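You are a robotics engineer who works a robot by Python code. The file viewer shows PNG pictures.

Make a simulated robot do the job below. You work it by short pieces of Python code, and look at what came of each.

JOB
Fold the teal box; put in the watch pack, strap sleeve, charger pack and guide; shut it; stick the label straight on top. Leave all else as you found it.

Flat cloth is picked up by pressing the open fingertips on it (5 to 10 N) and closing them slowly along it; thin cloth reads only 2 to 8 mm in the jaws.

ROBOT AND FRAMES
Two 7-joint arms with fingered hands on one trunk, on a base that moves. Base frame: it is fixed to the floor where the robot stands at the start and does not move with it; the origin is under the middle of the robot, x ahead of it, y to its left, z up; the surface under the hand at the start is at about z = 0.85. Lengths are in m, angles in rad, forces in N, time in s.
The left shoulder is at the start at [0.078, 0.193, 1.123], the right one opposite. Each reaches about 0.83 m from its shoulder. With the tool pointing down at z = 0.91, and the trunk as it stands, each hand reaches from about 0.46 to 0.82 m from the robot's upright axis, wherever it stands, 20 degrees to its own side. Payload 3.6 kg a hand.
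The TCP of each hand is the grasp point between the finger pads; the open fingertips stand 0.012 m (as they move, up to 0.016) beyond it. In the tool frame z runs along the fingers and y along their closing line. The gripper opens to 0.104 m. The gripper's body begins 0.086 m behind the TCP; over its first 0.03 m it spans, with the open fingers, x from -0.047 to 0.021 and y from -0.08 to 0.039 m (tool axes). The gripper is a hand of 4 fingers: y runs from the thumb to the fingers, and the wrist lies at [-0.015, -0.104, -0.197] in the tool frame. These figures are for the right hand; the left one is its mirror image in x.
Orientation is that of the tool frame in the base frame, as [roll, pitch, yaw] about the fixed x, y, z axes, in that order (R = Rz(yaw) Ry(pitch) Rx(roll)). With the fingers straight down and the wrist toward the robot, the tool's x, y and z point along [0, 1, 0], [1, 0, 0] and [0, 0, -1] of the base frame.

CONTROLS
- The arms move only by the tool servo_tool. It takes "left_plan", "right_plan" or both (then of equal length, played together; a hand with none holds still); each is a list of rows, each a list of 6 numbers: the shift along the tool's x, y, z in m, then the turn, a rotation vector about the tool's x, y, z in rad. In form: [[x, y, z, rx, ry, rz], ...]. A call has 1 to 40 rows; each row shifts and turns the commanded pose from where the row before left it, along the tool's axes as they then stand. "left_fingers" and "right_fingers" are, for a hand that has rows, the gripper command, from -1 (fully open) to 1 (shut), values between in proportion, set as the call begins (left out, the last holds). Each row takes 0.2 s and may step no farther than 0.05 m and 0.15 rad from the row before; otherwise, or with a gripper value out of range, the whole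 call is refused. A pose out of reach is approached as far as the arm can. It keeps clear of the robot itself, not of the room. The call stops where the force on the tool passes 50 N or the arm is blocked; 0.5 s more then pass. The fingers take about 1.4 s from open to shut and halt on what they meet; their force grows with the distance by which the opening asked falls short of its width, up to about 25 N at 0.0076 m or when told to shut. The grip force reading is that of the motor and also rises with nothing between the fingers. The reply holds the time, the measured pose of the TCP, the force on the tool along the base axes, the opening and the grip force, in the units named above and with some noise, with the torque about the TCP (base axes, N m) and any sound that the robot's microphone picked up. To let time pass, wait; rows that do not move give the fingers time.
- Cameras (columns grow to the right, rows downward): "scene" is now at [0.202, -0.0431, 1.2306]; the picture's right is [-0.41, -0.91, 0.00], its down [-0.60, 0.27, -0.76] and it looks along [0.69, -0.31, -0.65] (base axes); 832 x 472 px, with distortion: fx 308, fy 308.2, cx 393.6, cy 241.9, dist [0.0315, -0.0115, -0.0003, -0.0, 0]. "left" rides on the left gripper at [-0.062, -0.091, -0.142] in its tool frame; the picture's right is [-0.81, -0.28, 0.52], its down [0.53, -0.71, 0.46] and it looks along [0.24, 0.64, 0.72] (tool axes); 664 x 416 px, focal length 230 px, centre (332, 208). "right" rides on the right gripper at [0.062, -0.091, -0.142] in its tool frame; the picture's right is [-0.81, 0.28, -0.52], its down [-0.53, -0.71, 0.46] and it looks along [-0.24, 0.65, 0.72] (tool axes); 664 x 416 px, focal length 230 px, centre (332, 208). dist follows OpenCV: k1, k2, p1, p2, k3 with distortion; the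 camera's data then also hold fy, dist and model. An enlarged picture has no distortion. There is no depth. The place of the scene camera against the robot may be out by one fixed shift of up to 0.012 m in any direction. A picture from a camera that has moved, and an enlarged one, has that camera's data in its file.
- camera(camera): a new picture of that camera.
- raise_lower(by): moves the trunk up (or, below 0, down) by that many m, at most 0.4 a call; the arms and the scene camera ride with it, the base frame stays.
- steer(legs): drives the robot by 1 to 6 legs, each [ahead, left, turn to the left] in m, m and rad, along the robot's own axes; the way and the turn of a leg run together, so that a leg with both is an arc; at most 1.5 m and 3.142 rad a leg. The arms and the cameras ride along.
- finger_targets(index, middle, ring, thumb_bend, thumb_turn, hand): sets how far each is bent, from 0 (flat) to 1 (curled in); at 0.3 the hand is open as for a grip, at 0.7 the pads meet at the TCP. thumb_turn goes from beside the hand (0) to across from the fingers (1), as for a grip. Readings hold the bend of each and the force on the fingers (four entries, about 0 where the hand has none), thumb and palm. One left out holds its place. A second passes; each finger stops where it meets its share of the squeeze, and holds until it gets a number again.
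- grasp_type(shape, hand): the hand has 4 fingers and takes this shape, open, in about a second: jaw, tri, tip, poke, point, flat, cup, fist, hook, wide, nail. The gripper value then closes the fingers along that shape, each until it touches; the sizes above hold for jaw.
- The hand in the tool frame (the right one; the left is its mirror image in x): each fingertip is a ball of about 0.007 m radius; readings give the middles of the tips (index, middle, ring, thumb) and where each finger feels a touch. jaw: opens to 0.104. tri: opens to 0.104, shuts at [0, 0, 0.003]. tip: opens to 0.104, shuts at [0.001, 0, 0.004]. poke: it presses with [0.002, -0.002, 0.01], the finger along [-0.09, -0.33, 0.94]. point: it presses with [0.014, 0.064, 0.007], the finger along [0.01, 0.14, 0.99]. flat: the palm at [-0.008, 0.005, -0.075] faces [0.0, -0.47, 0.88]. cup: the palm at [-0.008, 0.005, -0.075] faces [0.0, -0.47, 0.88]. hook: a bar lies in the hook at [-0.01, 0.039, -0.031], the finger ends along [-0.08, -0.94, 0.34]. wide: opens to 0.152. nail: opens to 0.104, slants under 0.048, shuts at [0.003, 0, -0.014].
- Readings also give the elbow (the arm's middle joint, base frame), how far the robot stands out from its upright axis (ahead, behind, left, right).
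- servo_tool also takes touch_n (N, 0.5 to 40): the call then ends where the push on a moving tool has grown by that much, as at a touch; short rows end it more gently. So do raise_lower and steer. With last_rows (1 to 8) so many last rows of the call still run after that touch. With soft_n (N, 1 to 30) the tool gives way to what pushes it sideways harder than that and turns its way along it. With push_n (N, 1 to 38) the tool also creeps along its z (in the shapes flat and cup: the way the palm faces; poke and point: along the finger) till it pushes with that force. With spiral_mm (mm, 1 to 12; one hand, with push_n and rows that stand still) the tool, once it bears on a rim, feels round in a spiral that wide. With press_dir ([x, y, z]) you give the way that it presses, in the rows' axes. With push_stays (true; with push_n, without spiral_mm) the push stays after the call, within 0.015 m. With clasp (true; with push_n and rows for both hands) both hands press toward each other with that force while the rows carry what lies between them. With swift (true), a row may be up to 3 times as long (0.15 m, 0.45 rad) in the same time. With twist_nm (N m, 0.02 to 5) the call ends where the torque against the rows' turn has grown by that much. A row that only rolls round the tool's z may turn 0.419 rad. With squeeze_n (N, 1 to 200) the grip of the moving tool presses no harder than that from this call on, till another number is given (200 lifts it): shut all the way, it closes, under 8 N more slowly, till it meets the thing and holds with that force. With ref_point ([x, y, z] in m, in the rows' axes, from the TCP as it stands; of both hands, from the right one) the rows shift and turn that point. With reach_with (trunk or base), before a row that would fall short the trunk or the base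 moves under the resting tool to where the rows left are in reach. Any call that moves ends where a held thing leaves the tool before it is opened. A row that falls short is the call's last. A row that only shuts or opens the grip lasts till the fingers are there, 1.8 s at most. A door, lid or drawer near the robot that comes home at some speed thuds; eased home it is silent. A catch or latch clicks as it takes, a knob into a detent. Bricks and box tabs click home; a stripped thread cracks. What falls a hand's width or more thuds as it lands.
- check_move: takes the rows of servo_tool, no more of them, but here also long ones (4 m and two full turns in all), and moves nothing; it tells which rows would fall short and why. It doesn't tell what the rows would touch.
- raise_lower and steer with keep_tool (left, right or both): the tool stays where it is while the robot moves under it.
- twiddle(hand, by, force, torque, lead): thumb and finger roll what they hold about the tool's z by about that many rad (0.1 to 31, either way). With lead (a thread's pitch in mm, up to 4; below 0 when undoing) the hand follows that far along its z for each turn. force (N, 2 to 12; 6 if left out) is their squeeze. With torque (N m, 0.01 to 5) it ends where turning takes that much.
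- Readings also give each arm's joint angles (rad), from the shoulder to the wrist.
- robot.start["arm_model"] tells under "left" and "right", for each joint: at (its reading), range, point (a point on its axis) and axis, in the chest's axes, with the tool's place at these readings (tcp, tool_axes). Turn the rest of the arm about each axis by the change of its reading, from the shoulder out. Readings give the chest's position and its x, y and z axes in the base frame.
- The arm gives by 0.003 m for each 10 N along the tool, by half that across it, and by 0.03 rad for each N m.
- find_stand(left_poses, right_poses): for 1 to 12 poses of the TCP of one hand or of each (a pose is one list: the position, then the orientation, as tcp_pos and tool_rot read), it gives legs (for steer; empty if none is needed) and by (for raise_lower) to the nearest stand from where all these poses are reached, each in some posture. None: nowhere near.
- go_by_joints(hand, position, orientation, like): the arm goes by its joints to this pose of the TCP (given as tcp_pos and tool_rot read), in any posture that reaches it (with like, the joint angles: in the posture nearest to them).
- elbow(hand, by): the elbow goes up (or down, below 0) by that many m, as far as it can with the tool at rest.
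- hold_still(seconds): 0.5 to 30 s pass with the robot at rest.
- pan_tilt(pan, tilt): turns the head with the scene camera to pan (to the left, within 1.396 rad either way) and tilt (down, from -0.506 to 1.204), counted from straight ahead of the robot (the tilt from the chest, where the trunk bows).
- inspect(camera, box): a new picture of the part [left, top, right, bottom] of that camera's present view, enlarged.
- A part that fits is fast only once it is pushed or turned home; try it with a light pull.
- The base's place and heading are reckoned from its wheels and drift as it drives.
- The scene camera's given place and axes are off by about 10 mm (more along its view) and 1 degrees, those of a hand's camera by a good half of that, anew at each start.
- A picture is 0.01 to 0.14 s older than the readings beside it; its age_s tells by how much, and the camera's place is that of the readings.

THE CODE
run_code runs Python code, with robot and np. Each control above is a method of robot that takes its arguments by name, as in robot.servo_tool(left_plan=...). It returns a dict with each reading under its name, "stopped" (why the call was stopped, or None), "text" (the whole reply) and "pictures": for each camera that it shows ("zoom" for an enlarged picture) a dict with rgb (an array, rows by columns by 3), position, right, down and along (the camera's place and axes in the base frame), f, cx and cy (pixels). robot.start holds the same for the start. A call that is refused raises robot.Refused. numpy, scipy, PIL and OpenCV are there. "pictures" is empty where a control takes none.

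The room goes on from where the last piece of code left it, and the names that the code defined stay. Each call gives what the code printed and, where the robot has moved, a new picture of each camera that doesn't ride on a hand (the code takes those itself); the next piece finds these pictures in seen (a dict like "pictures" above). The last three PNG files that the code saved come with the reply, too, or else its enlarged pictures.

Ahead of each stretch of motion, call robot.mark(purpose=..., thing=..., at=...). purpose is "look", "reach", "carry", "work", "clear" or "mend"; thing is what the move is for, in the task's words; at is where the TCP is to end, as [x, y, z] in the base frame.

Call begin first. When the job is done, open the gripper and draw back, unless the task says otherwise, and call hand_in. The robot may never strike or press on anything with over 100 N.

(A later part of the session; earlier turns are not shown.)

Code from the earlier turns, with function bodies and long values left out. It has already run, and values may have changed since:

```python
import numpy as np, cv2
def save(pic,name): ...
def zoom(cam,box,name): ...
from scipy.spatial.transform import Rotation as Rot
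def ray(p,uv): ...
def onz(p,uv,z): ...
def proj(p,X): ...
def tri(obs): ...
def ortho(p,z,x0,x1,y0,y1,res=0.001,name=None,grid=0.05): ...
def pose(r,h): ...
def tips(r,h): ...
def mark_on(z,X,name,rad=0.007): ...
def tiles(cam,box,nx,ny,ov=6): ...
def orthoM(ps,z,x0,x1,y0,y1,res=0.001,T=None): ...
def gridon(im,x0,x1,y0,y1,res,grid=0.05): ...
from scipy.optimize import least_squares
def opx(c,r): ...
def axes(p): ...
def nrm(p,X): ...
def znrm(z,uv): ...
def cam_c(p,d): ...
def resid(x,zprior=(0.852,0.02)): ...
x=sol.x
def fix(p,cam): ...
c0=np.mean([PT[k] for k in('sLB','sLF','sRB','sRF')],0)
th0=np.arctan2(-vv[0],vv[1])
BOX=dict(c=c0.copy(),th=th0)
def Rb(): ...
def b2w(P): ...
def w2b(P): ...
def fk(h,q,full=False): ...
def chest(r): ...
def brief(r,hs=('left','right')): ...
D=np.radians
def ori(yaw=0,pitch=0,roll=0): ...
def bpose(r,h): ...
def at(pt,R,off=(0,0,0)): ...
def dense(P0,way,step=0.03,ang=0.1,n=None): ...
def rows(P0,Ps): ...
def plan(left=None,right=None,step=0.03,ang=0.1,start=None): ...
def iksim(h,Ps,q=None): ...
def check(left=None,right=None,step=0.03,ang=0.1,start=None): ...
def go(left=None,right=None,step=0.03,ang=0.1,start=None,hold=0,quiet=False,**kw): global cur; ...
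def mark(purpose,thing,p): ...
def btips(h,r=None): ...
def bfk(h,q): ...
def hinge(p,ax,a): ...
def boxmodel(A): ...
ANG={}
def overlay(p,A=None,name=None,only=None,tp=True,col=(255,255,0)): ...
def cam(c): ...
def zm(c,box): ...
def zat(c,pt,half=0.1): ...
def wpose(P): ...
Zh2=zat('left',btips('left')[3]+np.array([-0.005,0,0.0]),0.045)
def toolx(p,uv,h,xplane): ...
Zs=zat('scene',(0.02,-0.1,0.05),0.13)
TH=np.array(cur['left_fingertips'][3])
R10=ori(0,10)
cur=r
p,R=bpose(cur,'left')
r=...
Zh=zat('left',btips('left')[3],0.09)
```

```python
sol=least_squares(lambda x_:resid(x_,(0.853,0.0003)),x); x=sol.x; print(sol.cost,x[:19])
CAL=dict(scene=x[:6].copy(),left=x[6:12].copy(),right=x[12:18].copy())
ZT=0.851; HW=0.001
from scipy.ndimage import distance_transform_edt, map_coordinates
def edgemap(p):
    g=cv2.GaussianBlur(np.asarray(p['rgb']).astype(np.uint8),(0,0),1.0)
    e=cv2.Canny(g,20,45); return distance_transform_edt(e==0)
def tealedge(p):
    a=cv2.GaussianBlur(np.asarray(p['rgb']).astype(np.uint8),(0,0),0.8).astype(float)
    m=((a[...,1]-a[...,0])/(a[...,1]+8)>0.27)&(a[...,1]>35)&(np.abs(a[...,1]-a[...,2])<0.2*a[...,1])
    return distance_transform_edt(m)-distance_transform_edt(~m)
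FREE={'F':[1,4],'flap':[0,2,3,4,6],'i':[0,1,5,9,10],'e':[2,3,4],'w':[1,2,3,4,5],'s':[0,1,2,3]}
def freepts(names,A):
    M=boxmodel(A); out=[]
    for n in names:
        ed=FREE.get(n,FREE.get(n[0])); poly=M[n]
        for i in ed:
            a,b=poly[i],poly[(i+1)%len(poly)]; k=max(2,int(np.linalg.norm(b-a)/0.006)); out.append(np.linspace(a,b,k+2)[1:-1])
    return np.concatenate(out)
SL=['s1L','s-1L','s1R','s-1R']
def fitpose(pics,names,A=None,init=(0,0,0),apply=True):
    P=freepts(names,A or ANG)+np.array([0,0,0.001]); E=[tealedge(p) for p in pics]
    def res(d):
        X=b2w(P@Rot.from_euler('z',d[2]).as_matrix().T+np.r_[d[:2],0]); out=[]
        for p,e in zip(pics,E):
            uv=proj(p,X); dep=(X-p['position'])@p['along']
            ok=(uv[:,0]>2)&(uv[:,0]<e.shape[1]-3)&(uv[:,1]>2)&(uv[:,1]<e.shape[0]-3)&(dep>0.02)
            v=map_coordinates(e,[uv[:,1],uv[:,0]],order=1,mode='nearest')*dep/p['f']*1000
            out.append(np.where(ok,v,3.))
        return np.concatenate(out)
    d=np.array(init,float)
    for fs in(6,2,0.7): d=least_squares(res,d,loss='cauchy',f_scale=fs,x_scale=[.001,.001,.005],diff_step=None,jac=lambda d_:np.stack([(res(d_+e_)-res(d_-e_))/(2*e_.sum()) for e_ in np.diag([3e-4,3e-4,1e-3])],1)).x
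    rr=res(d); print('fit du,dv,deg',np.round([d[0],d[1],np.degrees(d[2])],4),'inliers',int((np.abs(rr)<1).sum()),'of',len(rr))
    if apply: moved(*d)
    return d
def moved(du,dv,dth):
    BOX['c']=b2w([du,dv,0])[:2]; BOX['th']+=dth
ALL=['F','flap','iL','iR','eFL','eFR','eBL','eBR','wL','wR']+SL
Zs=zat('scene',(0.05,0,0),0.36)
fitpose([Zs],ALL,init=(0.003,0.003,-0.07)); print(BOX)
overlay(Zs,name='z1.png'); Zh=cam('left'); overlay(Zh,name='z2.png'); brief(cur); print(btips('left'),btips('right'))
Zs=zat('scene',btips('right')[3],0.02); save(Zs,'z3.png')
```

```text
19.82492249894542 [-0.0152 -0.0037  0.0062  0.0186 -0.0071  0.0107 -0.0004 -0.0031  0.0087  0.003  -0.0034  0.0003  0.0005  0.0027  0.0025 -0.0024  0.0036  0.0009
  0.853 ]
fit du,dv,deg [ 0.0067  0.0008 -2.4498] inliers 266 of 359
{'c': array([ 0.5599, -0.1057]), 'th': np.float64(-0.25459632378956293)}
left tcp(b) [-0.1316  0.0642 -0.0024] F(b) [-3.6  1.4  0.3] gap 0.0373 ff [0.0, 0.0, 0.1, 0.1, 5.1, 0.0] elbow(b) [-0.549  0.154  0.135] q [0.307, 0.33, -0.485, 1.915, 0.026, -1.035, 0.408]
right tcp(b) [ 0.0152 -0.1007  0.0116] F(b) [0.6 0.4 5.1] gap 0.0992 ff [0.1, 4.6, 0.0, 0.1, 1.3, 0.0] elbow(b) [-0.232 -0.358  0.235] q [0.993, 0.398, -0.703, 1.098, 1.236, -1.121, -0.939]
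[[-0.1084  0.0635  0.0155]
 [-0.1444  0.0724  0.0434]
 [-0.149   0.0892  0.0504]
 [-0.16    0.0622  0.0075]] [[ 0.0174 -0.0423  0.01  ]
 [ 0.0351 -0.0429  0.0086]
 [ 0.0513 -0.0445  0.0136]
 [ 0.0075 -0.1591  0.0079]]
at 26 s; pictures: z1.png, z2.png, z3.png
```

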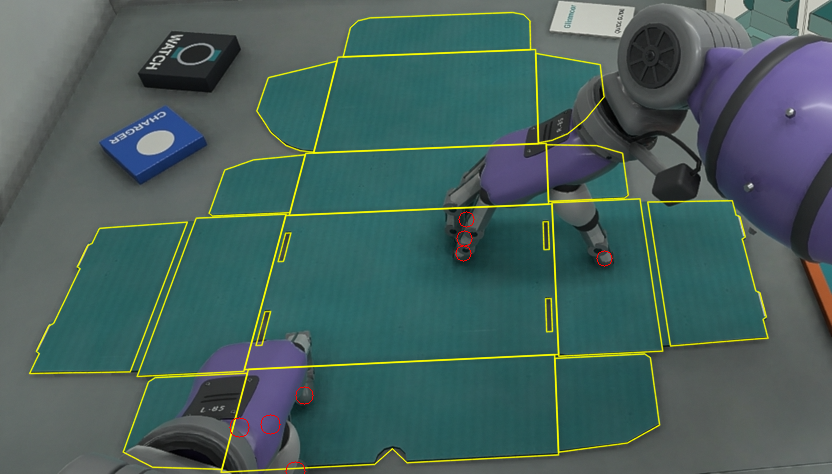

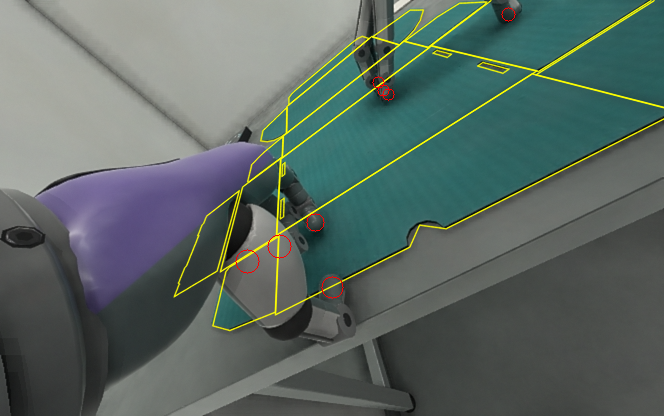

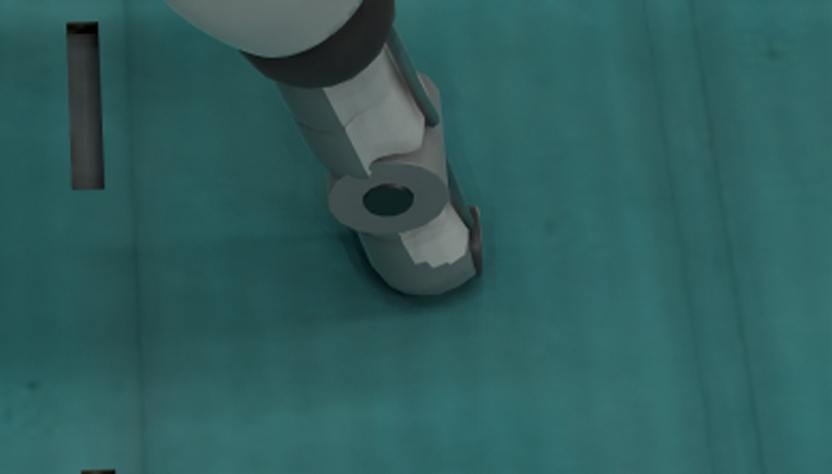

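```python
mark('mend','teal box front wall',(-0.128,0.062,-0.004))
r=robot.servo_tool(right_plan=[[0,0,0,-0.012,0,0]]+[[0]*6]*2,push_n=11,push_stays=True); cur=r; brief(r,['right'])
NT=np.array([0,-0.0219,-0.0065]); p,R=bpose(cur,'left'); n0=p+R@NT; print('nail',n0)
R4=ori(0,4.5)
r=go(left=[at(n0+np.array([-0.003,0,0.0003]),R4,NT)],ang=0.035,push_n=3,hold=5); print(r.get('left_touch'),r.get('left_mean force'))
p,R=bpose(cur,'left'); print('nail',p+R@NT, btips('left')[[0,3]])
```

```text
right tcp(b) [ 0.0155 -0.0992  0.0123] F(b) [ 1.7 -0.8 12.1] gap 0.0975 ff [0.1, 8.3, 0.0, 0.1, 3.7, 0.0] elbow(b) [-0.232 -0.357  0.228] q [0.99, 0.396, -0.695, 1.091, 1.248, -1.112, -0.955]
nail [-0.1548  0.0634 -0.0002]
left tcp(b) [-0.1346  0.0634 -0.0067] F(b) [-1.5 -0.8  2.4] gap 0.0357 ff [0.6, 0.0, 0.1, 0.1, 3.2, 0.0] elbow(b) [-0.528  0.163  0.138] q [0.37, 0.342, -0.506, 1.885, 0.124, -1.127, 0.354]
[[-0.0044, 0.0209, -0.0066], None, None, [0.0023, -0.0218, -0.0077]] [-3.14, 0.94, 2.35]
nail [-0.1569  0.0634 -0.002 ] [[-0.1109  0.0614  0.0086]
 [-0.1609  0.0615  0.0065]]
at 29 s; pictures: scene
```

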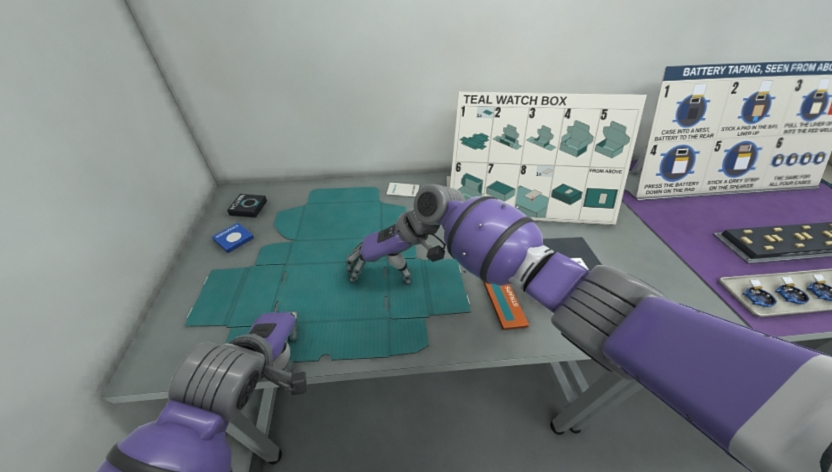

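```python
p,R=bpose(cur,'left')
r=go(left=[(p+np.array([0.006,0,0]),R)],step=0.0012,push_n=3,hold=2); print(r.get('left_touch'),r.get('left_mean force'),r['left_fingertips'])
p,R=bpose(cur,'left'); print('nail',p+R@NT, btips('left')[[0,3]])
Zh=zat('left',btips('left')[3],0.045); overlay(Zh,name='z1.png')
```

```text
left tcp(b) [-0.1307  0.0636 -0.0046] F(b) [-7.1  1.2  2. ] gap 0.0395 ff [0.1, 0.0, 0.0, 0.0, 7.0, 0.0] elbow(b) [-0.521  0.16   0.141] q [0.387, 0.335, -0.508, 1.869, 0.133, -1.133, 0.347]
[None, None, None, [0.0004, -0.0254, -0.007]] [-6.48, 3.45, 2.8] [[-0.0023, 0.0266, -0.0138], [0.0086, -0.0044, -0.0473], [0.0256, -0.007, -0.0549], [-0.0018, -0.0277, -0.0149]]
nail [-0.153   0.0637  0.0002] [[-0.1052  0.0611  0.0112]
 [-0.1595  0.0619  0.0081]]
at 33 s; pictures: scene, z1.png
```

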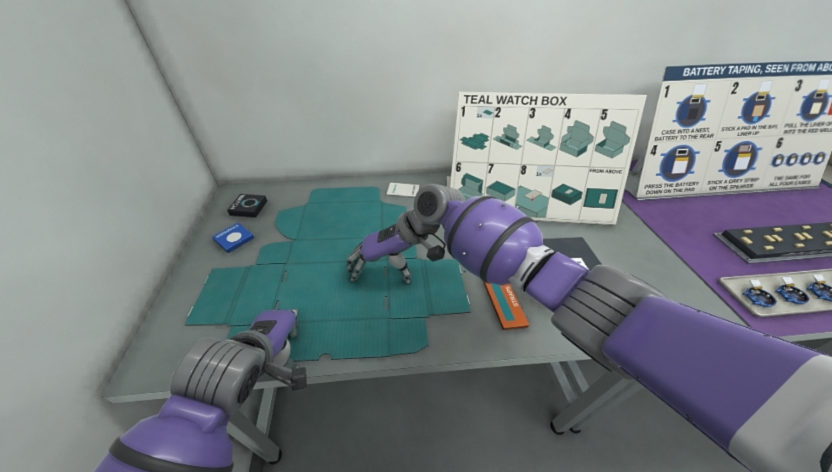

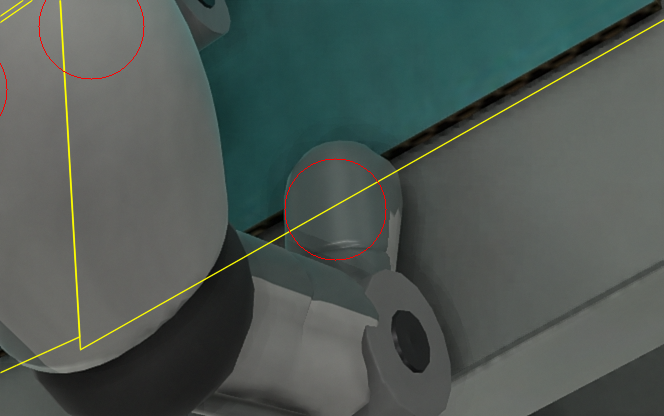

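```python
p,R=bpose(cur,'left')
mark('work','teal box front wall',p+np.array([0.001,0,0.014]))
r=go(left=[(p+np.array([0.0,0,0.006]),R),(p+np.array([0.001,0,0.014]),R)],step=0.003,hold=2); print(r.get('left_touch'),r.get('left_mean force'),r['left_fingertips'])
print(btips('left')[[0,3]])
Zh=zat('left',btips('left')[3],0.09); overlay(Zh,name='z1.png')
```

```text
left tcp(b) [-0.1259  0.064   0.0079] F(b) [-0.4  0.2  0.5] gap 0.036 ff [0.0, 0.0, 0.0, 0.0, 0.0, 0.0] elbow(b) [-0.516  0.163  0.142] q [0.403, 0.337, -0.501, 1.897, 0.143, -1.169, 0.346]
None [-0.06, -0.12, -0.15] [[-0.0019, 0.0251, -0.0131], [0.0086, -0.0044, -0.0473], [0.0256, -0.007, -0.0549], [-0.0024, -0.0262, -0.015]]
[[-0.102   0.062   0.0229]
 [-0.1532  0.0616  0.0208]]
at 35 s; pictures: scene, z1.png
```

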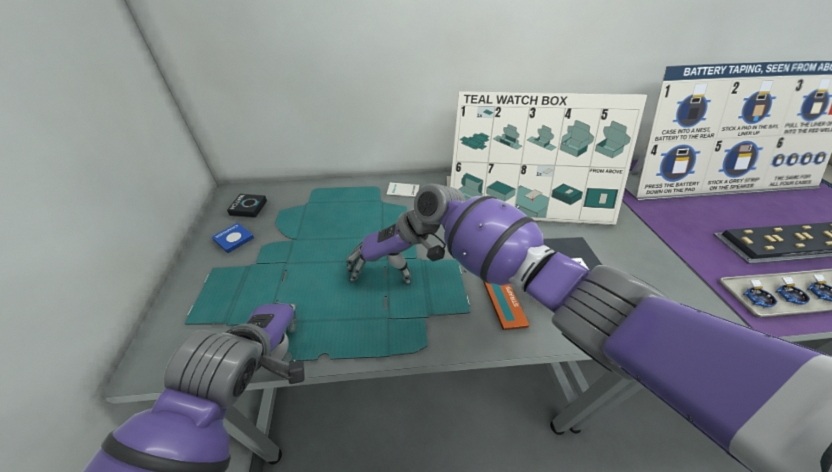

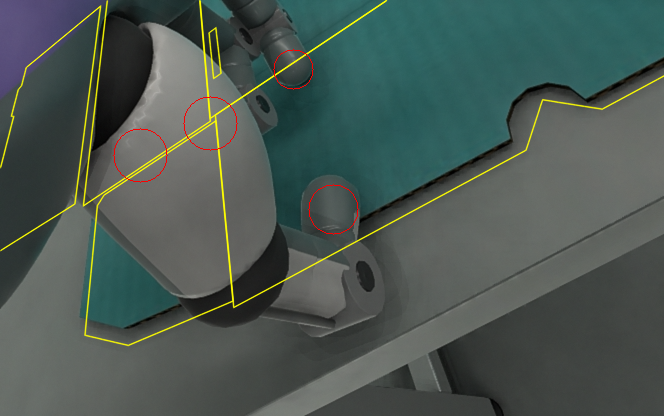

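```python
TAB=dict(c=c0.copy(),th=th0)
def t2b(P):
    P=np.asarray(P,float); return w2b(P@Rot.from_euler('z',TAB['th']).as_matrix().T+np.r_[TAB['c'],ZT])
def b2t(P): return (b2w(P)-np.r_[TAB['c'],ZT])@Rot.from_euler('z',TAB['th']).as_matrix()
Zs=zat('scene',(0.05,0,0),0.36); fitpose([Zs],ALL); print(b2t([0,0,0]),np.degrees(BOX['th']-TAB['th']))
def dragto(h,ut,vt,dth=0,**kw):
    "move the pressing hand so that the box frame comes to (ut,vt) of the table frame"
    p,R=bpose(cur,h); a=TAB['th']+D(dth)-BOX['th']; Q=Rot.from_euler('z',a).as_matrix(); o=t2b([ut,vt,0])
    mark('work','teal box',Q@p+o)
    r=go(**{h:[(Q@p+o,Q@R)]},**kw); moved(o[0],o[1],a); return r
r=dragto('right',-0.06,0.0,step=0.008,push_n=7,push_stays=True)
Zs=zat('scene',(0.05,0,0),0.36); fitpose([Zs],ALL); print(b2t([0,0,0]),np.degrees(BOX['th']-TAB['th'])); overlay(Zs,name='z1.png'); brief(cur)
```

```text
fit du,dv,deg [ 0.0025  0.0004 -0.7582] inliers 238 of 359
[0.0093 0.001  0.    ] -3.208046503645349
right tcp(b) [-0.0478 -0.1047  0.0115] F(b) [2.9 0.9 8.4] gap 0.0932 ff [0.0, 2.4, 0.0, 0.0, 4.7, 0.0] elbow(b) [-0.261 -0.404  0.212] q [0.841, 0.506, -0.709, 1.426, 1.197, -1.134, -0.806]
fit du,dv,deg [ 0.0149  0.003  -0.8112] inliers 11 of 359
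[-0.0451  0.003   0.    ] -0.8111623549878823
left tcp(b) [-0.0723  0.0662  0.0084] F(b) [-1.2 -0.2  0.6] gap 0.036 ff [0.2, 0.0, 0.1, 0.0, 0.1, 0.0] elbow(b) [-0.46   0.176  0.142] q [0.403, 0.337, -0.501, 1.901, 0.143, -1.171, 0.347]
right tcp(b) [ 0.0022 -0.1038  0.0115] F(b) [2.9 0.8 8.4] gap 0.0932 ff [0.0, 2.4, 0.0, 0.0, 4.7, 0.0] elbow(b) [-0.224 -0.393  0.212] q [0.841, 0.506, -0.709, 1.426, 1.197, -1.134, -0.806]
at 39 s; pictures: scene, z1.png
```

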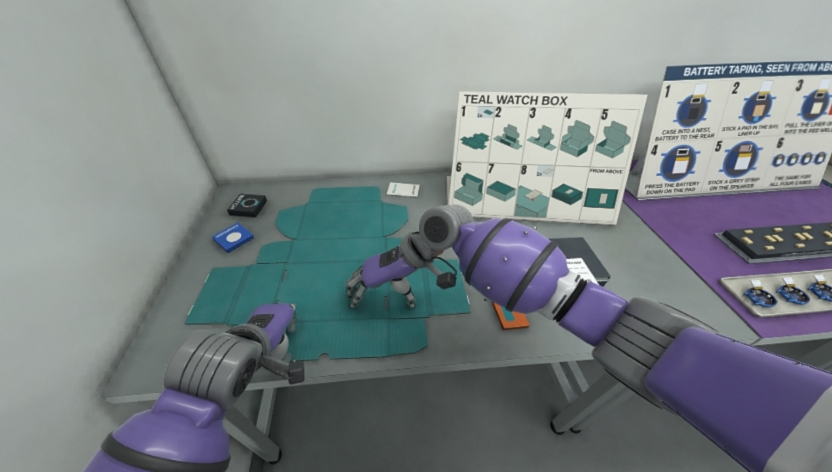

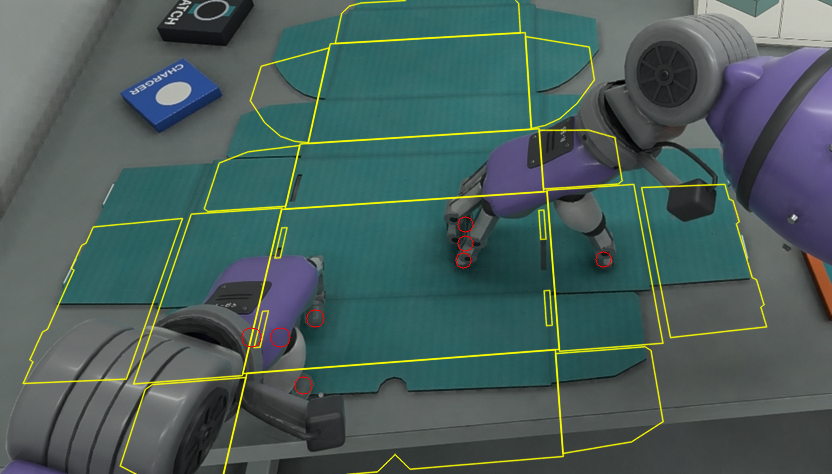

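```python
def setbox(ut,vt,dth):
    BOX['c']=(np.array([ut,vt,0])@Rot.from_euler('z',TAB['th']).as_matrix().T)[:2]+TAB['c']; BOX['th']=TAB['th']+D(dth)
def where(): print('box in table frame',np.round(b2t([0,0,0])[:2],4),round(np.degrees(BOX['th']-TAB['th']),2))
setbox(0.0093,0.001,-3.2); fitpose([Zs],ALL); where(); print(cur.get('right_touch'),cur['right_fingertips'])
mark('mend','teal box base',(0.015,-0.09,0.0))
cur=robot.grasp_type(shape='wide',hand='right'); print(cur['right_fingertips'],cur['right_bend'],cur['right_finger_gap']); brief(cur,['right'])
```

```text
fit du,dv,deg [-0.0001  0.0001  0.0456] inliers 205 of 359
box in table frame [0.0092 0.0011] -3.15
[None, [-0.0094, 0.0611, 0.011], None, [0.0058, -0.0626, 0.0085]] [[0.006, 0.0581, 0.0028], [-0.0112, 0.0586, 0.0038], [-0.0279, 0.0607, -0.0006], [0.0009, -0.0562, 0.0008]]
[[0.0061, 0.082, -0.0124], [-0.0109, 0.0817, -0.0125], [-0.0279, 0.0807, -0.0153], [-0.0004, -0.0824, -0.0131]] [0.15, 0.17, 0.15, 0.0, 1.0] 0.1503
right tcp(b) [-0.0495 -0.1071  0.0084] F(b) [-0.2  0.1  0.1] gap 0.1503 ff [0.0, 0.0, 0.0, 0.0, 0.0, 0.0] elbow(b) [-0.259 -0.404  0.211] q [0.838, 0.506, -0.71, 1.424, 1.197, -1.133, -0.808]
at 40 s; pictures: scene
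```

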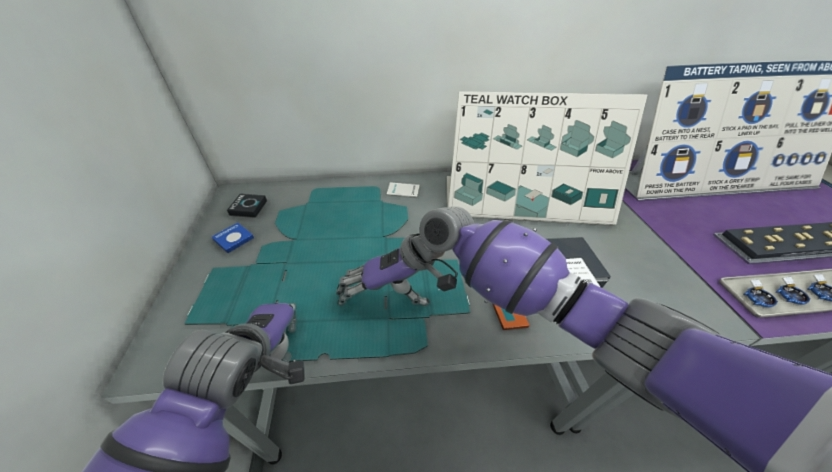

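```python
mark('mend','teal box base',(0.02,-0.085,-0.003))
r=go(right=[(np.array([0.012,-0.088,0.006]),ori(84,0)),(np.array([0.02,-0.085,0.0]),ori(85,0))],step=0.02)
r=robot.servo_tool(right_plan=[[0]*6]*4,push_n=6,push_stays=True); cur=r; brief(r,['right']); print(r.get('right_touch'),r['right_fingertips'])
B0=dict(BOX)
r=dragto('right',-0.06,0.0,step=0.008,push_n=6,push_stays=True); print(r.get('right_touch'),r['right_fingertips'])
Zs=zat('scene',(0.05,0,0),0.36); fitpose([Zs],ALL); where(); overlay(Zs,name='z1.png')
```

```text
right tcp(b) [ 0.0205 -0.0834  0.0001] F(b) [0.1 0.  0.4] gap 0.1512 ff [0.0, 0.0, 0.0, 0.0, 0.0, 0.0] elbow(b) [-0.222 -0.332  0.237] q [1.047, 0.311, -0.716, 0.939, 1.232, -1.122, -1.033]
right tcp(b) [ 0.0208 -0.084  -0.0071] F(b) [-1.  -1.4  6.2] gap 0.1513 ff [0.0, 3.9, 0.1, 0.0, 1.8, 0.0] elbow(b) [-0.219 -0.334  0.239] q [1.044, 0.302, -0.709, 0.915, 1.241, -1.107, -1.059]
[None, [-0.009, 0.0877, -0.0065], None, [0.0002, -0.084, -0.0094]] [[0.006, 0.0813, -0.0136], [-0.0099, 0.0841, -0.0141], [-0.0272, 0.0842, -0.017], [0.0003, -0.0843, -0.0163]]
right tcp(b) [-0.0422 -0.086  -0.0058] F(b) [2.7 0.2 7. ] gap 0.1513 ff [0.1, 3.8, 0.1, 0.1, 2.9, 0.0] elbow(b) [-0.257 -0.379  0.211] q [0.874, 0.424, -0.726, 1.299, 1.189, -1.126, -0.894]
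[None, [-0.0077, 0.0869, -0.007], None, [0.0013, -0.0851, -0.0096]] [[0.0059, 0.0832, -0.014], [-0.0104, 0.0825, -0.0127], [-0.0272, 0.0842, -0.017], [0.0017, -0.0843, -0.0157]]
fit du,dv,deg [0.0165 0.0067 2.0342] inliers 4 of 359
box in table frame [-0.0435  0.0067] 2.03
at 45 s; pictures: scene, z1.png
```

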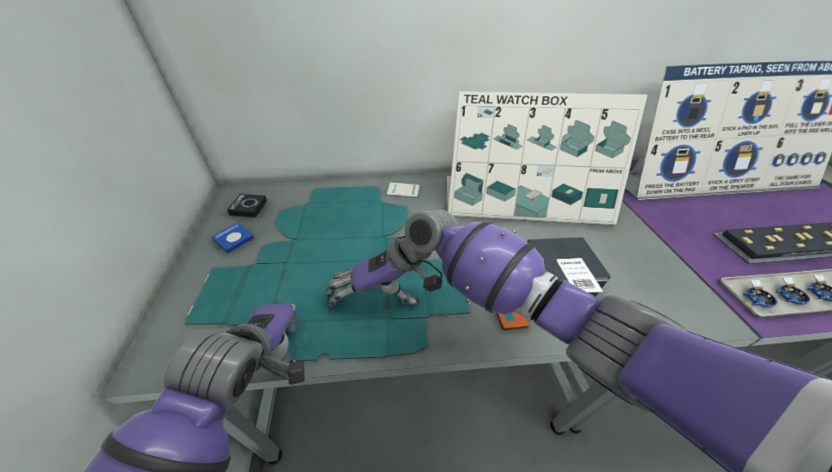

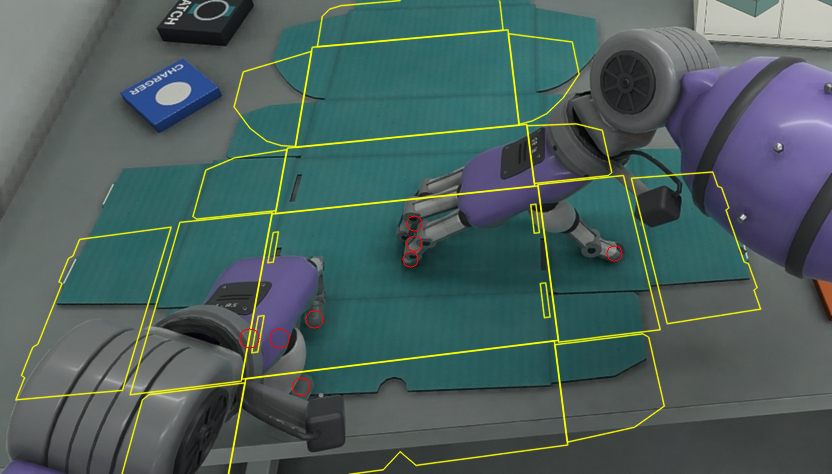

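```python
setbox(0.0093,0.001,-3.2); fitpose([Zs],ALL); where()
IL=np.array([-0.0066,0.0583,0.0031]); MR=np.array([-0.0109,0.0817,-0.0125])
RL=ori(0,-3); RR=ori(5,-3)
PL=at((0.089,0.217,0.013),RL,IL); PR=at((0.089,-0.232,0.013),RR,MR)
pl,_=bpose(cur,'left'); pr,Rr=bpose(cur,'right')
wl=[((pl+PL[0])/2+np.array([0,0,0.03]),ori(0,0)),(PL[0]+np.array([0,0,0.015]),RL),PL]
wr=[(pr+np.array([0.005,-0.015,0.025]),ori(75,0)),(PR[0]+np.array([0,0,0.022]),ori(12,-3)),PR]
check(left=wl,right=wr)
```

```text
fit du,dv,deg [-0.0002  0.0002  0.0488] inliers 205 of 359
box in table frame [0.0091 0.0012] -3.15
left 17 rows; sim q [ 1.11  0.25 -0.43  0.76  0.6  -0.96 -0.2 ] err 0.0 elbow end [-0.344  0.178  0.255] v range [0.161 0.189] min w 0.146 wrist [-0.063  0.239  0.222]
right 17 rows; sim q [ 0.58  0.5  -0.44  1.66  0.25 -1.27  0.64] err 0.0 elbow end [-0.316 -0.426  0.178] v range [-0.441 -0.388] min w 0.178 wrist [-0.086 -0.251  0.207]
every row is in reach
left
at 45 s; pictures: scene
```

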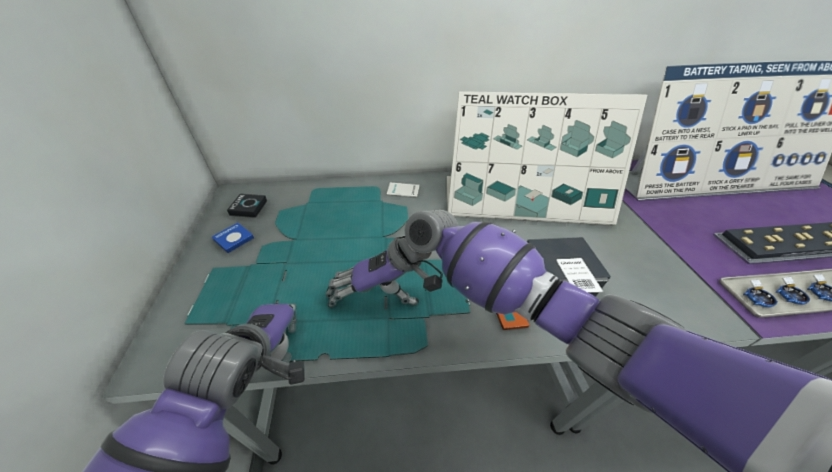

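```python
mark('reach','teal box side walls',PL[0])
r=go(left=wl,right=wr,step=0.025,left_fingers=-1)
print(btips('left'),btips('right'),r['left_fingertips'],r['right_fingertips'])
overlay(zat('left',(0.08,0.217,0),0.08),name='z1.png'); overlay(zat('right',(0.08,-0.23,0),0.08),name='z2.png')
```

```text
left tcp(b) [0.0319 0.2239 0.0188] F(b) [ 0.1 -0.4  0.2] gap 0.0917 ff [0.0, 0.1, 0.1, 0.0, 0.0, 0.1] elbow(b) [-0.343  0.176  0.257] q [1.112, 0.243, -0.424, 0.754, 0.585, -0.962, -0.204]
right tcp(b) [ 0.0035 -0.229   0.0033] F(b) [-0.1 -1.   0.4] gap 0.1513 ff [0.0, 0.0, 0.0, 0.0, 0.0, 0.1] elbow(b) [-0.317 -0.425  0.179] q [0.585, 0.496, -0.438, 1.663, 0.246, -1.283, 0.627]
[[ 0.0892  0.2241  0.0138]
 [ 0.03    0.2324  0.0663]
 [ 0.0278  0.2494  0.074 ]
 [-0.0274  0.224   0.0199]] [[ 0.0865 -0.2153  0.0122]
 [ 0.0874 -0.2326  0.0115]
 [ 0.0907 -0.2481  0.0156]
 [-0.0797 -0.2363  0.0232]] [[0.0001, 0.0575, 0.002], [0.0086, -0.0044, -0.0473], [0.0256, -0.007, -0.0549], [0.0002, -0.0593, 0.002]] [[0.0059, 0.0832, -0.014], [-0.0114, 0.0826, -0.013], [-0.0272, 0.0842, -0.017], [0.0001, -0.0846, -0.0149]]
at 49 s; pictures: scene, z1.png, z2.png
```

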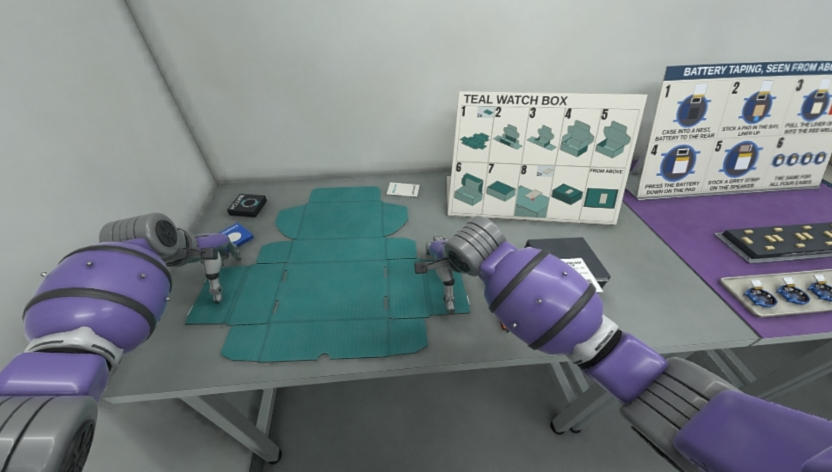

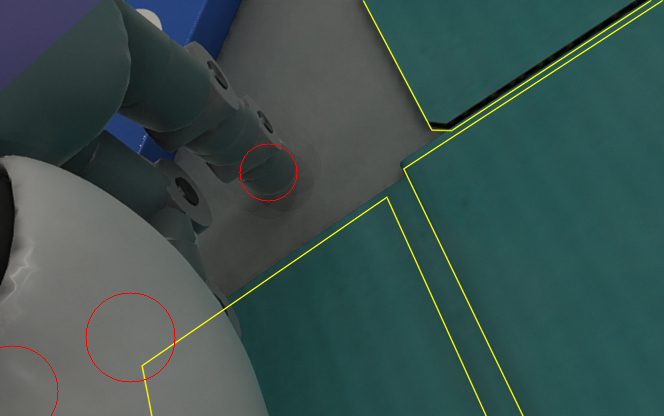

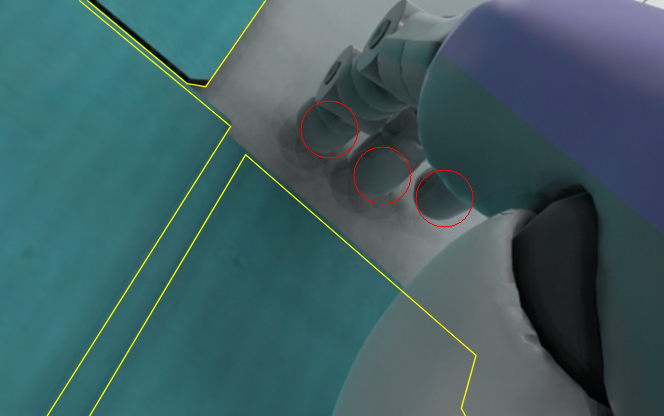

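```python
Q=Rot.from_euler('z',TAB['th']-BOX['th']).as_matrix()
pl,Rl=bpose(cur,'left'); pr,Rr=bpose(cur,'right')
tl_=btips('left')[0]; tr_=btips('right')[1]
dl=t2b([-0.121+0.079,0.224,tl_[2]])-tl_; dr=t2b([-0.121+0.0785,-0.2326,tr_[2]])-tr_
print(dl,dr)
mark('work','teal box',pl+dl)
r=robot.servo_tool(left_plan=[[0]*6]*6,right_plan=[[0]*6]*6,push_n=2.5); cur=r; brief(r); print(btips('left')[0],btips('right')[1])
pl,Rl=bpose(cur,'left'); pr,Rr=bpose(cur,'right')
if r['left_finger forces'][0]>0.7 and max(r['right_finger forces'][:3])>0.7:
    r=go(left=[(pl+dl*0.12,Rl),(pl+dl,Rl)],right=[(pr+dr*0.12,Rr),(pr+dr,Rr)],step=0.006,push_n=2.5)
    print(b2t(btips('left')[0]),b2t(btips('right')[1]),r.get('left_touch'),r.get('right_touch'))
    setbox(-0.121,0,0); Zs=zat('scene',(0.05,0,0),0.36); overlay(Zs,name='z1.png')
```

```text
[-0.1525 -0.0044  0.    ] [-0.1261 -0.0037  0.    ]
left tcp(b) [0.0306 0.2233 0.0106] F(b) [-0.1  0.9  0.2] gap 0.0917 ff [0.0, 0.1, 0.1, 0.0, 0.1, 0.1] elbow(b) [-0.341  0.174  0.254] q [1.112, 0.236, -0.424, 0.73, 0.585, -0.939, -0.215]
right tcp(b) [ 0.0039 -0.2276 -0.0024] F(b) [-0.7 -0.7  2.9] gap 0.1518 ff [0.1, 1.9, 0.0, 0.0, 0.0, 0.1] elbow(b) [-0.318 -0.423  0.177] q [0.576, 0.494, -0.442, 1.653, 0.236, -1.264, 0.628]
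[0.0879 0.2236 0.0055] [ 0.0892 -0.2302  0.007 ]
at 51 s; pictures: scene
```

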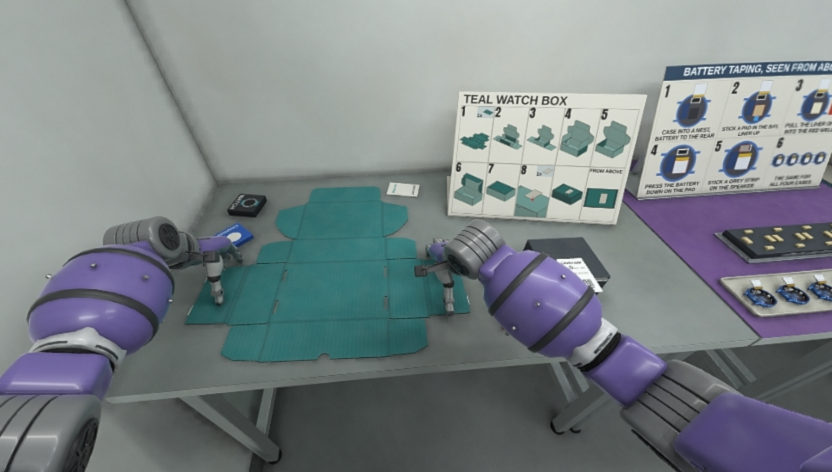

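```python
r=robot.servo_tool(left_plan=[[0]*6]*3,right_plan=[[0]*6]*3,push_n=2.5); cur=r; brief(r); print(btips('left')[0],btips('right')[1],r.get('left_touch'))
pl,Rl=bpose(cur,'left'); pr,Rr=bpose(cur,'right')
dl=np.array([-0.151,-0.0044,0]); dr=np.array([-0.128,-0.0037,0])
if r['left_finger forces'][0]>0.7 and max(r['right_finger forces'][:3])>0.7:
    r=go(left=[(pl+dl*0.1,Rl),(pl+dl,Rl)],right=[(pr+dr*0.1,Rr),(pr+dr,Rr)],step=0.006,push_n=2.5)
    print(b2t(btips('left')[0]),b2t(btips('right')[1]),r.get('left_touch'),r.get('right_touch'))
    setbox(-0.121,0,0); Zs=zat('scene',(0.05,0,0),0.36); overlay(Zs,name='z1.png')
```

```text
left tcp(b) [0.0313 0.2231 0.0088] F(b) [0.6 0.6 1.7] gap 0.0917 ff [1.4, 0.0, 0.0, 0.0, 0.0, 0.1] elbow(b) [-0.34   0.174  0.254] q [1.112, 0.234, -0.422, 0.721, 0.586, -0.93, -0.22]
right tcp(b) [ 0.0045 -0.2276 -0.0023] F(b) [-0.6  0.4  1.9] gap 0.1518 ff [0.1, 2.2, 0.0, 0.0, 0.0, 0.1] elbow(b) [-0.318 -0.423  0.177] q [0.578, 0.494, -0.442, 1.651, 0.236, -1.262, 0.627]
[0.0897 0.2233 0.0034] [ 0.0884 -0.2315  0.0063] [[0.0002, 0.0583, 0.0078], None, None, None]
left tcp(b) [-0.1203  0.2173  0.0123] F(b) [0.4 0.  3. ] gap 0.0904 ff [2.6, 0.1, 0.1, 0.0, 0.0, 0.1] elbow(b) [-0.503  0.227  0.183] q [0.557, 0.539, -0.311, 1.635, 0.579, -1.169, 0.042]
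right tcp(b) [-0.1235 -0.233  -0.0001] F(b) [ 1.4 -0.1  2.4] gap 0.1514 ff [0.0, 3.0, 0.0, 0.0, 0.0, 0.1] elbow(b) [-0.405 -0.468  0.162] q [0.222, 0.567, -0.426, 2.112, 0.087, -1.388, 0.791]
[-0.0495  0.2214  0.005 ] [-0.0422 -0.2324  0.0082] [[-0.0028, 0.0533, 0.0097], None, None, None] [None, [-0.0079, 0.0857, -0.0073], None, None]
at 59 s; pictures: scene, z1.png
```

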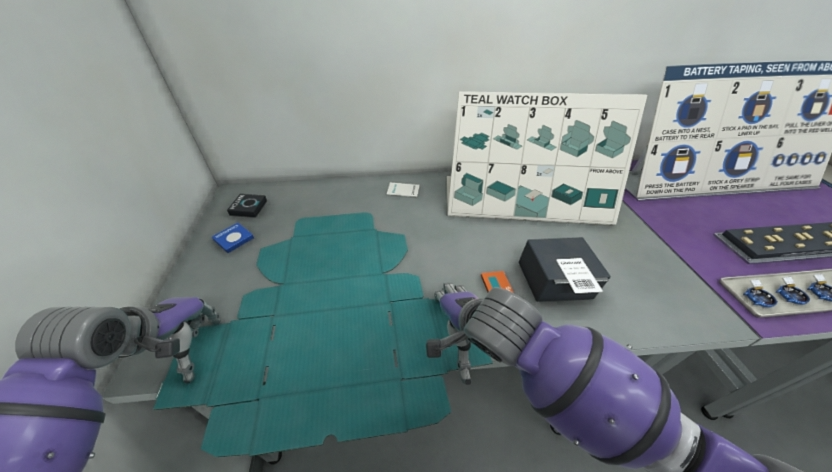

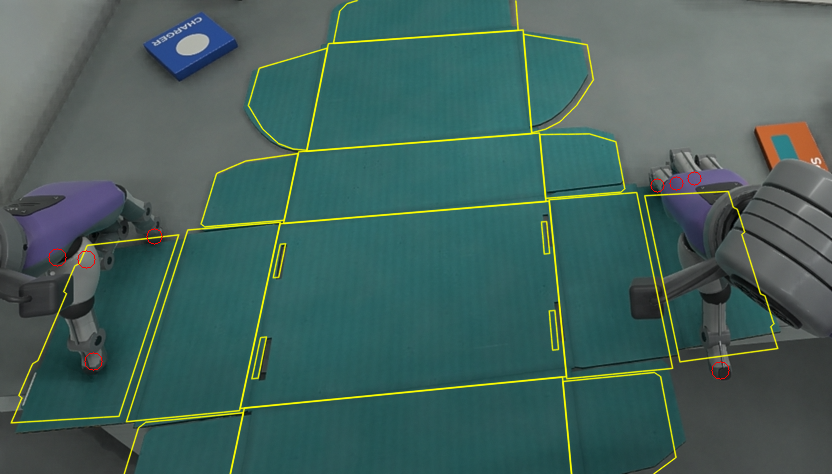

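```python
Zs2=zat('scene',(-0.05,0,0),0.34)
fitpose([Zs,Zs2],ALL,init=(0.002,0,0.03)); where(); overlay(Zs2,name='z1.png')
print('table edge in box frame',t2b([-0.173,0.15,0]),t2b([-0.1745,-0.15,0])); brief(cur); print(btips('left'),btips('right'))
overlay(cam('left'),name='z2.png'); overlay(cam('right'),name='z3.png')
```

```text
fit du,dv,deg [ 0.0013 -0.0034  1.9385] inliers 338 of 718
box in table frame [-0.1197 -0.0034] 1.94
table edge in box frame [-0.0481  0.1552  0.    ] [-0.0597 -0.1446  0.    ]
left tcp(b) [0.0284 0.2274 0.0123] F(b) [ 0.4 -0.   3. ] gap 0.0904 ff [2.6, 0.1, 0.1, 0.0, 0.0, 0.1] elbow(b) [-0.352  0.271  0.183] q [0.557, 0.539, -0.311, 1.635, 0.579, -1.169, 0.042]
right tcp(b) [-0.0148 -0.2208 -0.0001] F(b) [ 1.4 -0.3  2.4] gap 0.1514 ff [0.0, 3.0, 0.0, 0.0, 0.0, 0.1] elbow(b) [-0.316 -0.43   0.162] q [0.222, 0.567, -0.426, 2.112, 0.087, -1.388, 0.791]
[[ 0.0778  0.2223  0.005 ]
 [ 0.0271  0.2359  0.0598]
 [ 0.0264  0.253   0.0676]
 [-0.0313  0.2326  0.0146]] [[ 0.069  -0.2144  0.0092]
 [ 0.0698 -0.2315  0.0082]
 [ 0.0704 -0.2474  0.0125]
 [-0.0984 -0.2209  0.0195]]
at 62 s; pictures: z1.png, z2.png, z3.png
```

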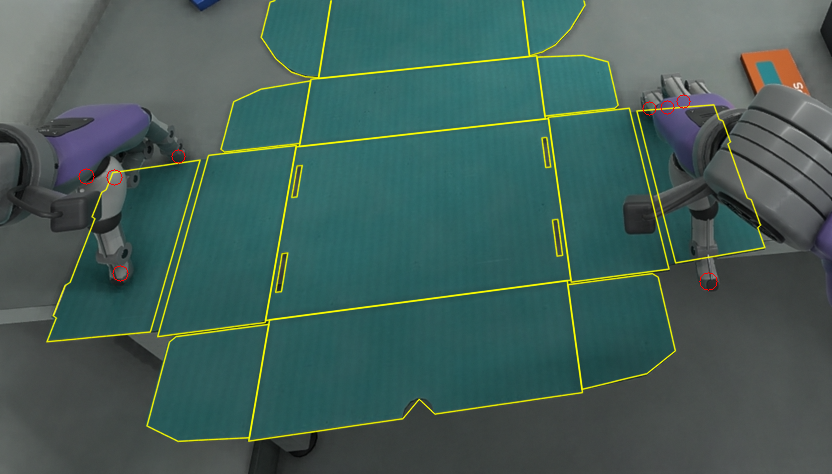

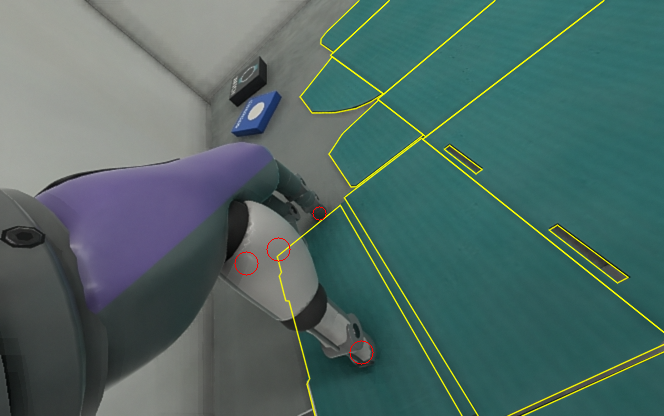

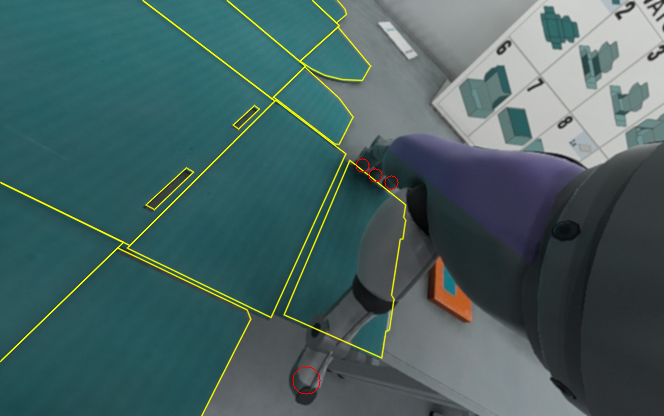

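```python
TH=np.array([-0.0011,-0.0262,-0.0145])
def fw(th,r=0.065,d=0.009,v=0.075):
    a=D(th); return np.array([-0.0765-r*np.cos(a)-d*np.sin(a),v,0.001+r*np.sin(a)-d*np.cos(a)])
def fwp(th,**k): return at(fw(th,**k),ori(0,38-38*min(th,115)/115),TH)
pl,Rl=bpose(cur,'left'); pr,Rr=bpose(cur,'right')
R38=ori(0,38)
wl=[(pl+np.array([-0.005,-0.005,0.025]),ori(0,2)),at((-0.16,0.085,0.04),ori(0,33),TH),at((-0.171,0.075,0.012),R38,TH),at((-0.169,0.075,-0.016),R38,TH),at((-0.1415,0.075,-0.016),R38,TH)]
PR=(np.array([0.015,-0.075,0.0]),ori(75,0))
wr=[(pr+np.array([0.0,0.005,0.022]),ori(10,-2)),(PR[0]+np.array([0,-0.005,0.018]),ori(70,0)),PR]
check(left=wl,right=wr)
check(left=wl+[fwp(t) for t in range(0,131,26)])
```

```text
left 14 rows; sim q [-0.38  0.1  -0.17  2.01 -0.34 -0.07  0.33] err 0.0 elbow end [-0.592  0.098  0.165] v range [0.093 0.269] min w 0.155 wrist [-0.316  0.091  0.08 ]
right 14 rows; sim q [ 0.75  0.55 -0.82  1.67  1.   -1.04 -0.46] err 0.0 elbow end [-0.189 -0.396  0.2  ] v range [-0.452 -0.396] min w 0.17 wrist [ 0.003 -0.18   0.197]
every row is in reach
left 
left 22 rows; sim q [ 0.35  0.17 -0.34  2.03  0.07 -1.43  0.23] err 0.0001 elbow end [-0.38   0.152  0.129] v range [0.093 0.269] min w 0.126 wrist [-0.12   0.091  0.239]
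every row is in reach
left
at 64 s; pictures: scene
```

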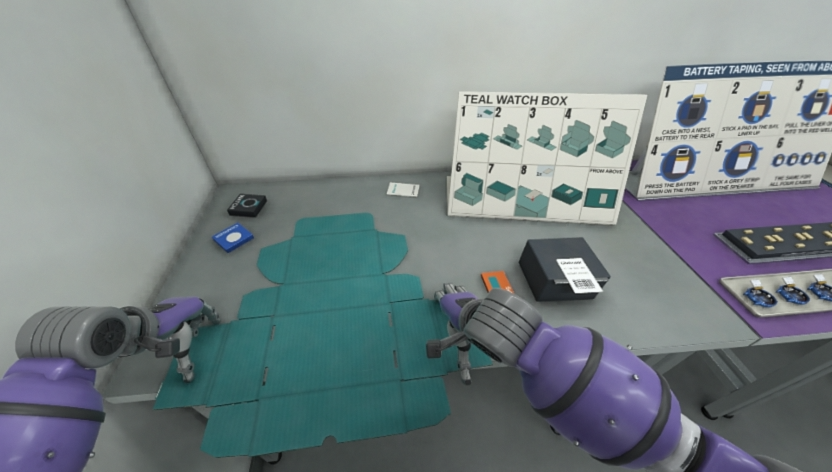

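```python
R33=ori(0,33)
def fwp(th,**k): return at(fw(th,**k),ori(0,33-33*min(th,115)/115),TH)
wl=[(pl+np.array([-0.005,-0.005,0.025]),ori(0,2)),at((-0.165,0.085,0.04),ori(0,30),TH),at((-0.173,0.075,0.012),R33,TH),at((-0.172,0.075,-0.013),R33,TH)]
mark('reach','teal box front wall',wl[-1][0])
r=go(left=wl,right=wr,step=0.022,left_fingers=0.3)
r=robot.servo_tool(right_plan=[[0]*6]*5,push_n=9,push_stays=True); cur=r; brief(r)
print(btips('left'),btips('right'),r['left_fingertips'])
overlay(cam('left'),name='z2.png'); overlay(cam('right'),name='z3.png')
```

```text
left tcp(b) [-0.1418  0.0763 -0.0105] F(b) [-0.3 -0.7 -0.6] gap 0.0361 ff [0.0, 0.0, 0.0, 0.0, 0.1, 0.0] elbow(b) [-0.612  0.109  0.18 ] q [-0.456, 0.147, -0.188, 2.112, -0.318, -0.194, 0.328]
right tcp(b) [ 0.0159 -0.0742 -0.0025] F(b) [-0.4 -0.6 -0.1] gap 0.1521 ff [0.1, 0.0, 0.0, 0.0, 0.0, 0.0] elbow(b) [-0.189 -0.394  0.198] q [0.738, 0.541, -0.801, 1.662, 0.991, -1.056, -0.468]
left tcp(b) [-0.1421  0.0752 -0.0104] F(b) [ 0.4  0.5 -0.8] gap 0.0361 ff [0.0, 0.1, 0.1, 0.1, 0.1, 0.1] elbow(b) [-0.612  0.111  0.175] q [-0.456, 0.148, -0.188, 2.112, -0.318, -0.194, 0.328]
right tcp(b) [ 0.0165 -0.0752 -0.0062] F(b) [-0.6 -3.4 10.2] gap 0.1521 ff [0.0, 6.8, 0.0, 0.0, 3.0, 0.0] elbow(b) [-0.191 -0.394  0.195] q [0.724, 0.539, -0.798, 1.653, 0.993, -1.03, -0.482]
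[[-0.1283  0.0736  0.0151]
 [-0.1713  0.084   0.027 ]
 [-0.1776  0.1011  0.032 ]
 [-0.1719  0.0739 -0.011 ]] [[ 0.0324  0.0049  0.0085]
 [ 0.049   0.003   0.0091]
 [ 0.0649 -0.0013  0.0119]
 [-0.0057 -0.1563  0.0095]] [[-0.0017, 0.0254, -0.014], [0.0086, -0.0044, -0.0473], [0.0256, -0.007, -0.0549], [-0.0013, -0.0254, -0.0155]]
at 69 s; pictures: scene, z2.png, z3.png
```

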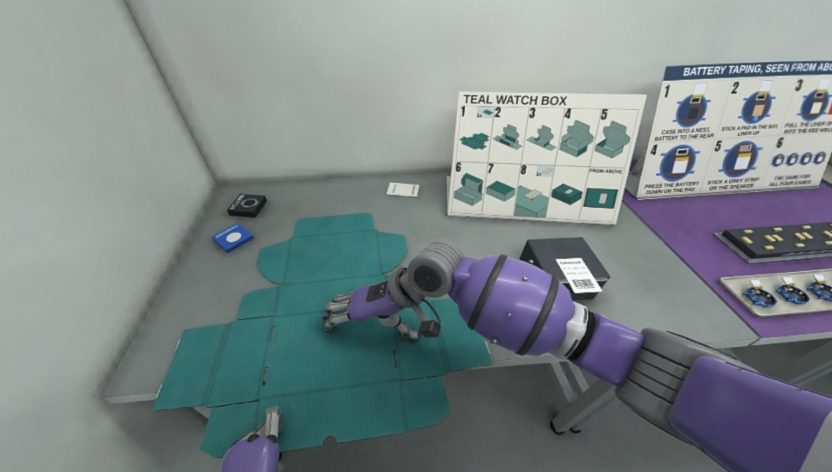

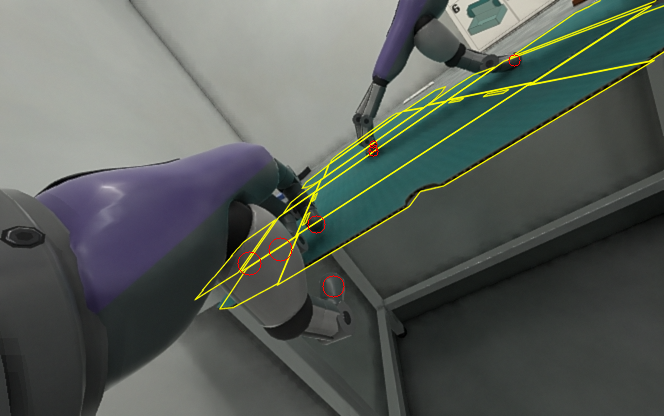

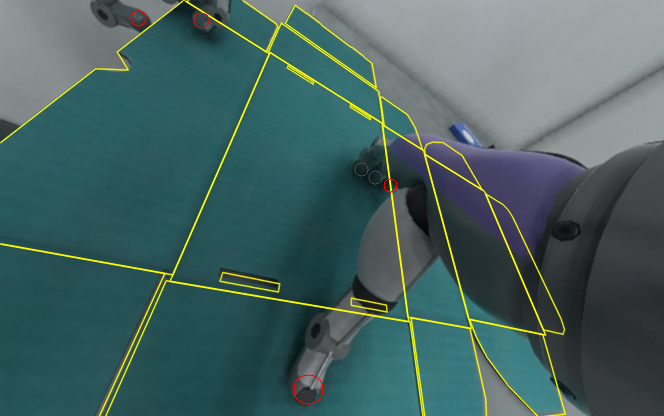

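```python
mark('work','teal box front wall',fwp(70)[0])
r=go(left=[at((-0.1415,0.075,-0.012),R33,TH)]+[fwp(t) for t in range(10,71,10)],step=0.012,hold=2); print(r.get('left_mean force'),r.get('left_touch'),btips('left')[3]); brief(r,['right'])
ANG['F']=70; overlay(cam('left'),name='z2.png'); overlay(cam('right'),name='z3.png')
```

```text
left tcp(b) [-0.0781  0.0777  0.0497] F(b) [-4.   3.4 -1.1] gap 0.0365 ff [0.0, 0.0, 0.0, 0.1, 4.9, 0.0] elbow(b) [-0.493  0.153  0.131] q [-0.014, 0.227, -0.302, 2.3, -0.054, -1.124, 0.232]
[-3.5, 3.42, -2.35] [None, None, None, [-0.0008, -0.0207, -0.0171]] [-0.1064  0.0764  0.059 ]
right tcp(b) [ 0.0163 -0.074   0.    ] F(b) [ 2.2 -0.2  8.6] gap 0.152 ff [0.0, 3.8, 0.0, 0.1, 5.1, 0.0] elbow(b) [-0.192 -0.391  0.196] q [0.738, 0.539, -0.798, 1.663, 0.984, -1.054, -0.461]
at 72 s; pictures: scene, z2.png, z3.png
```

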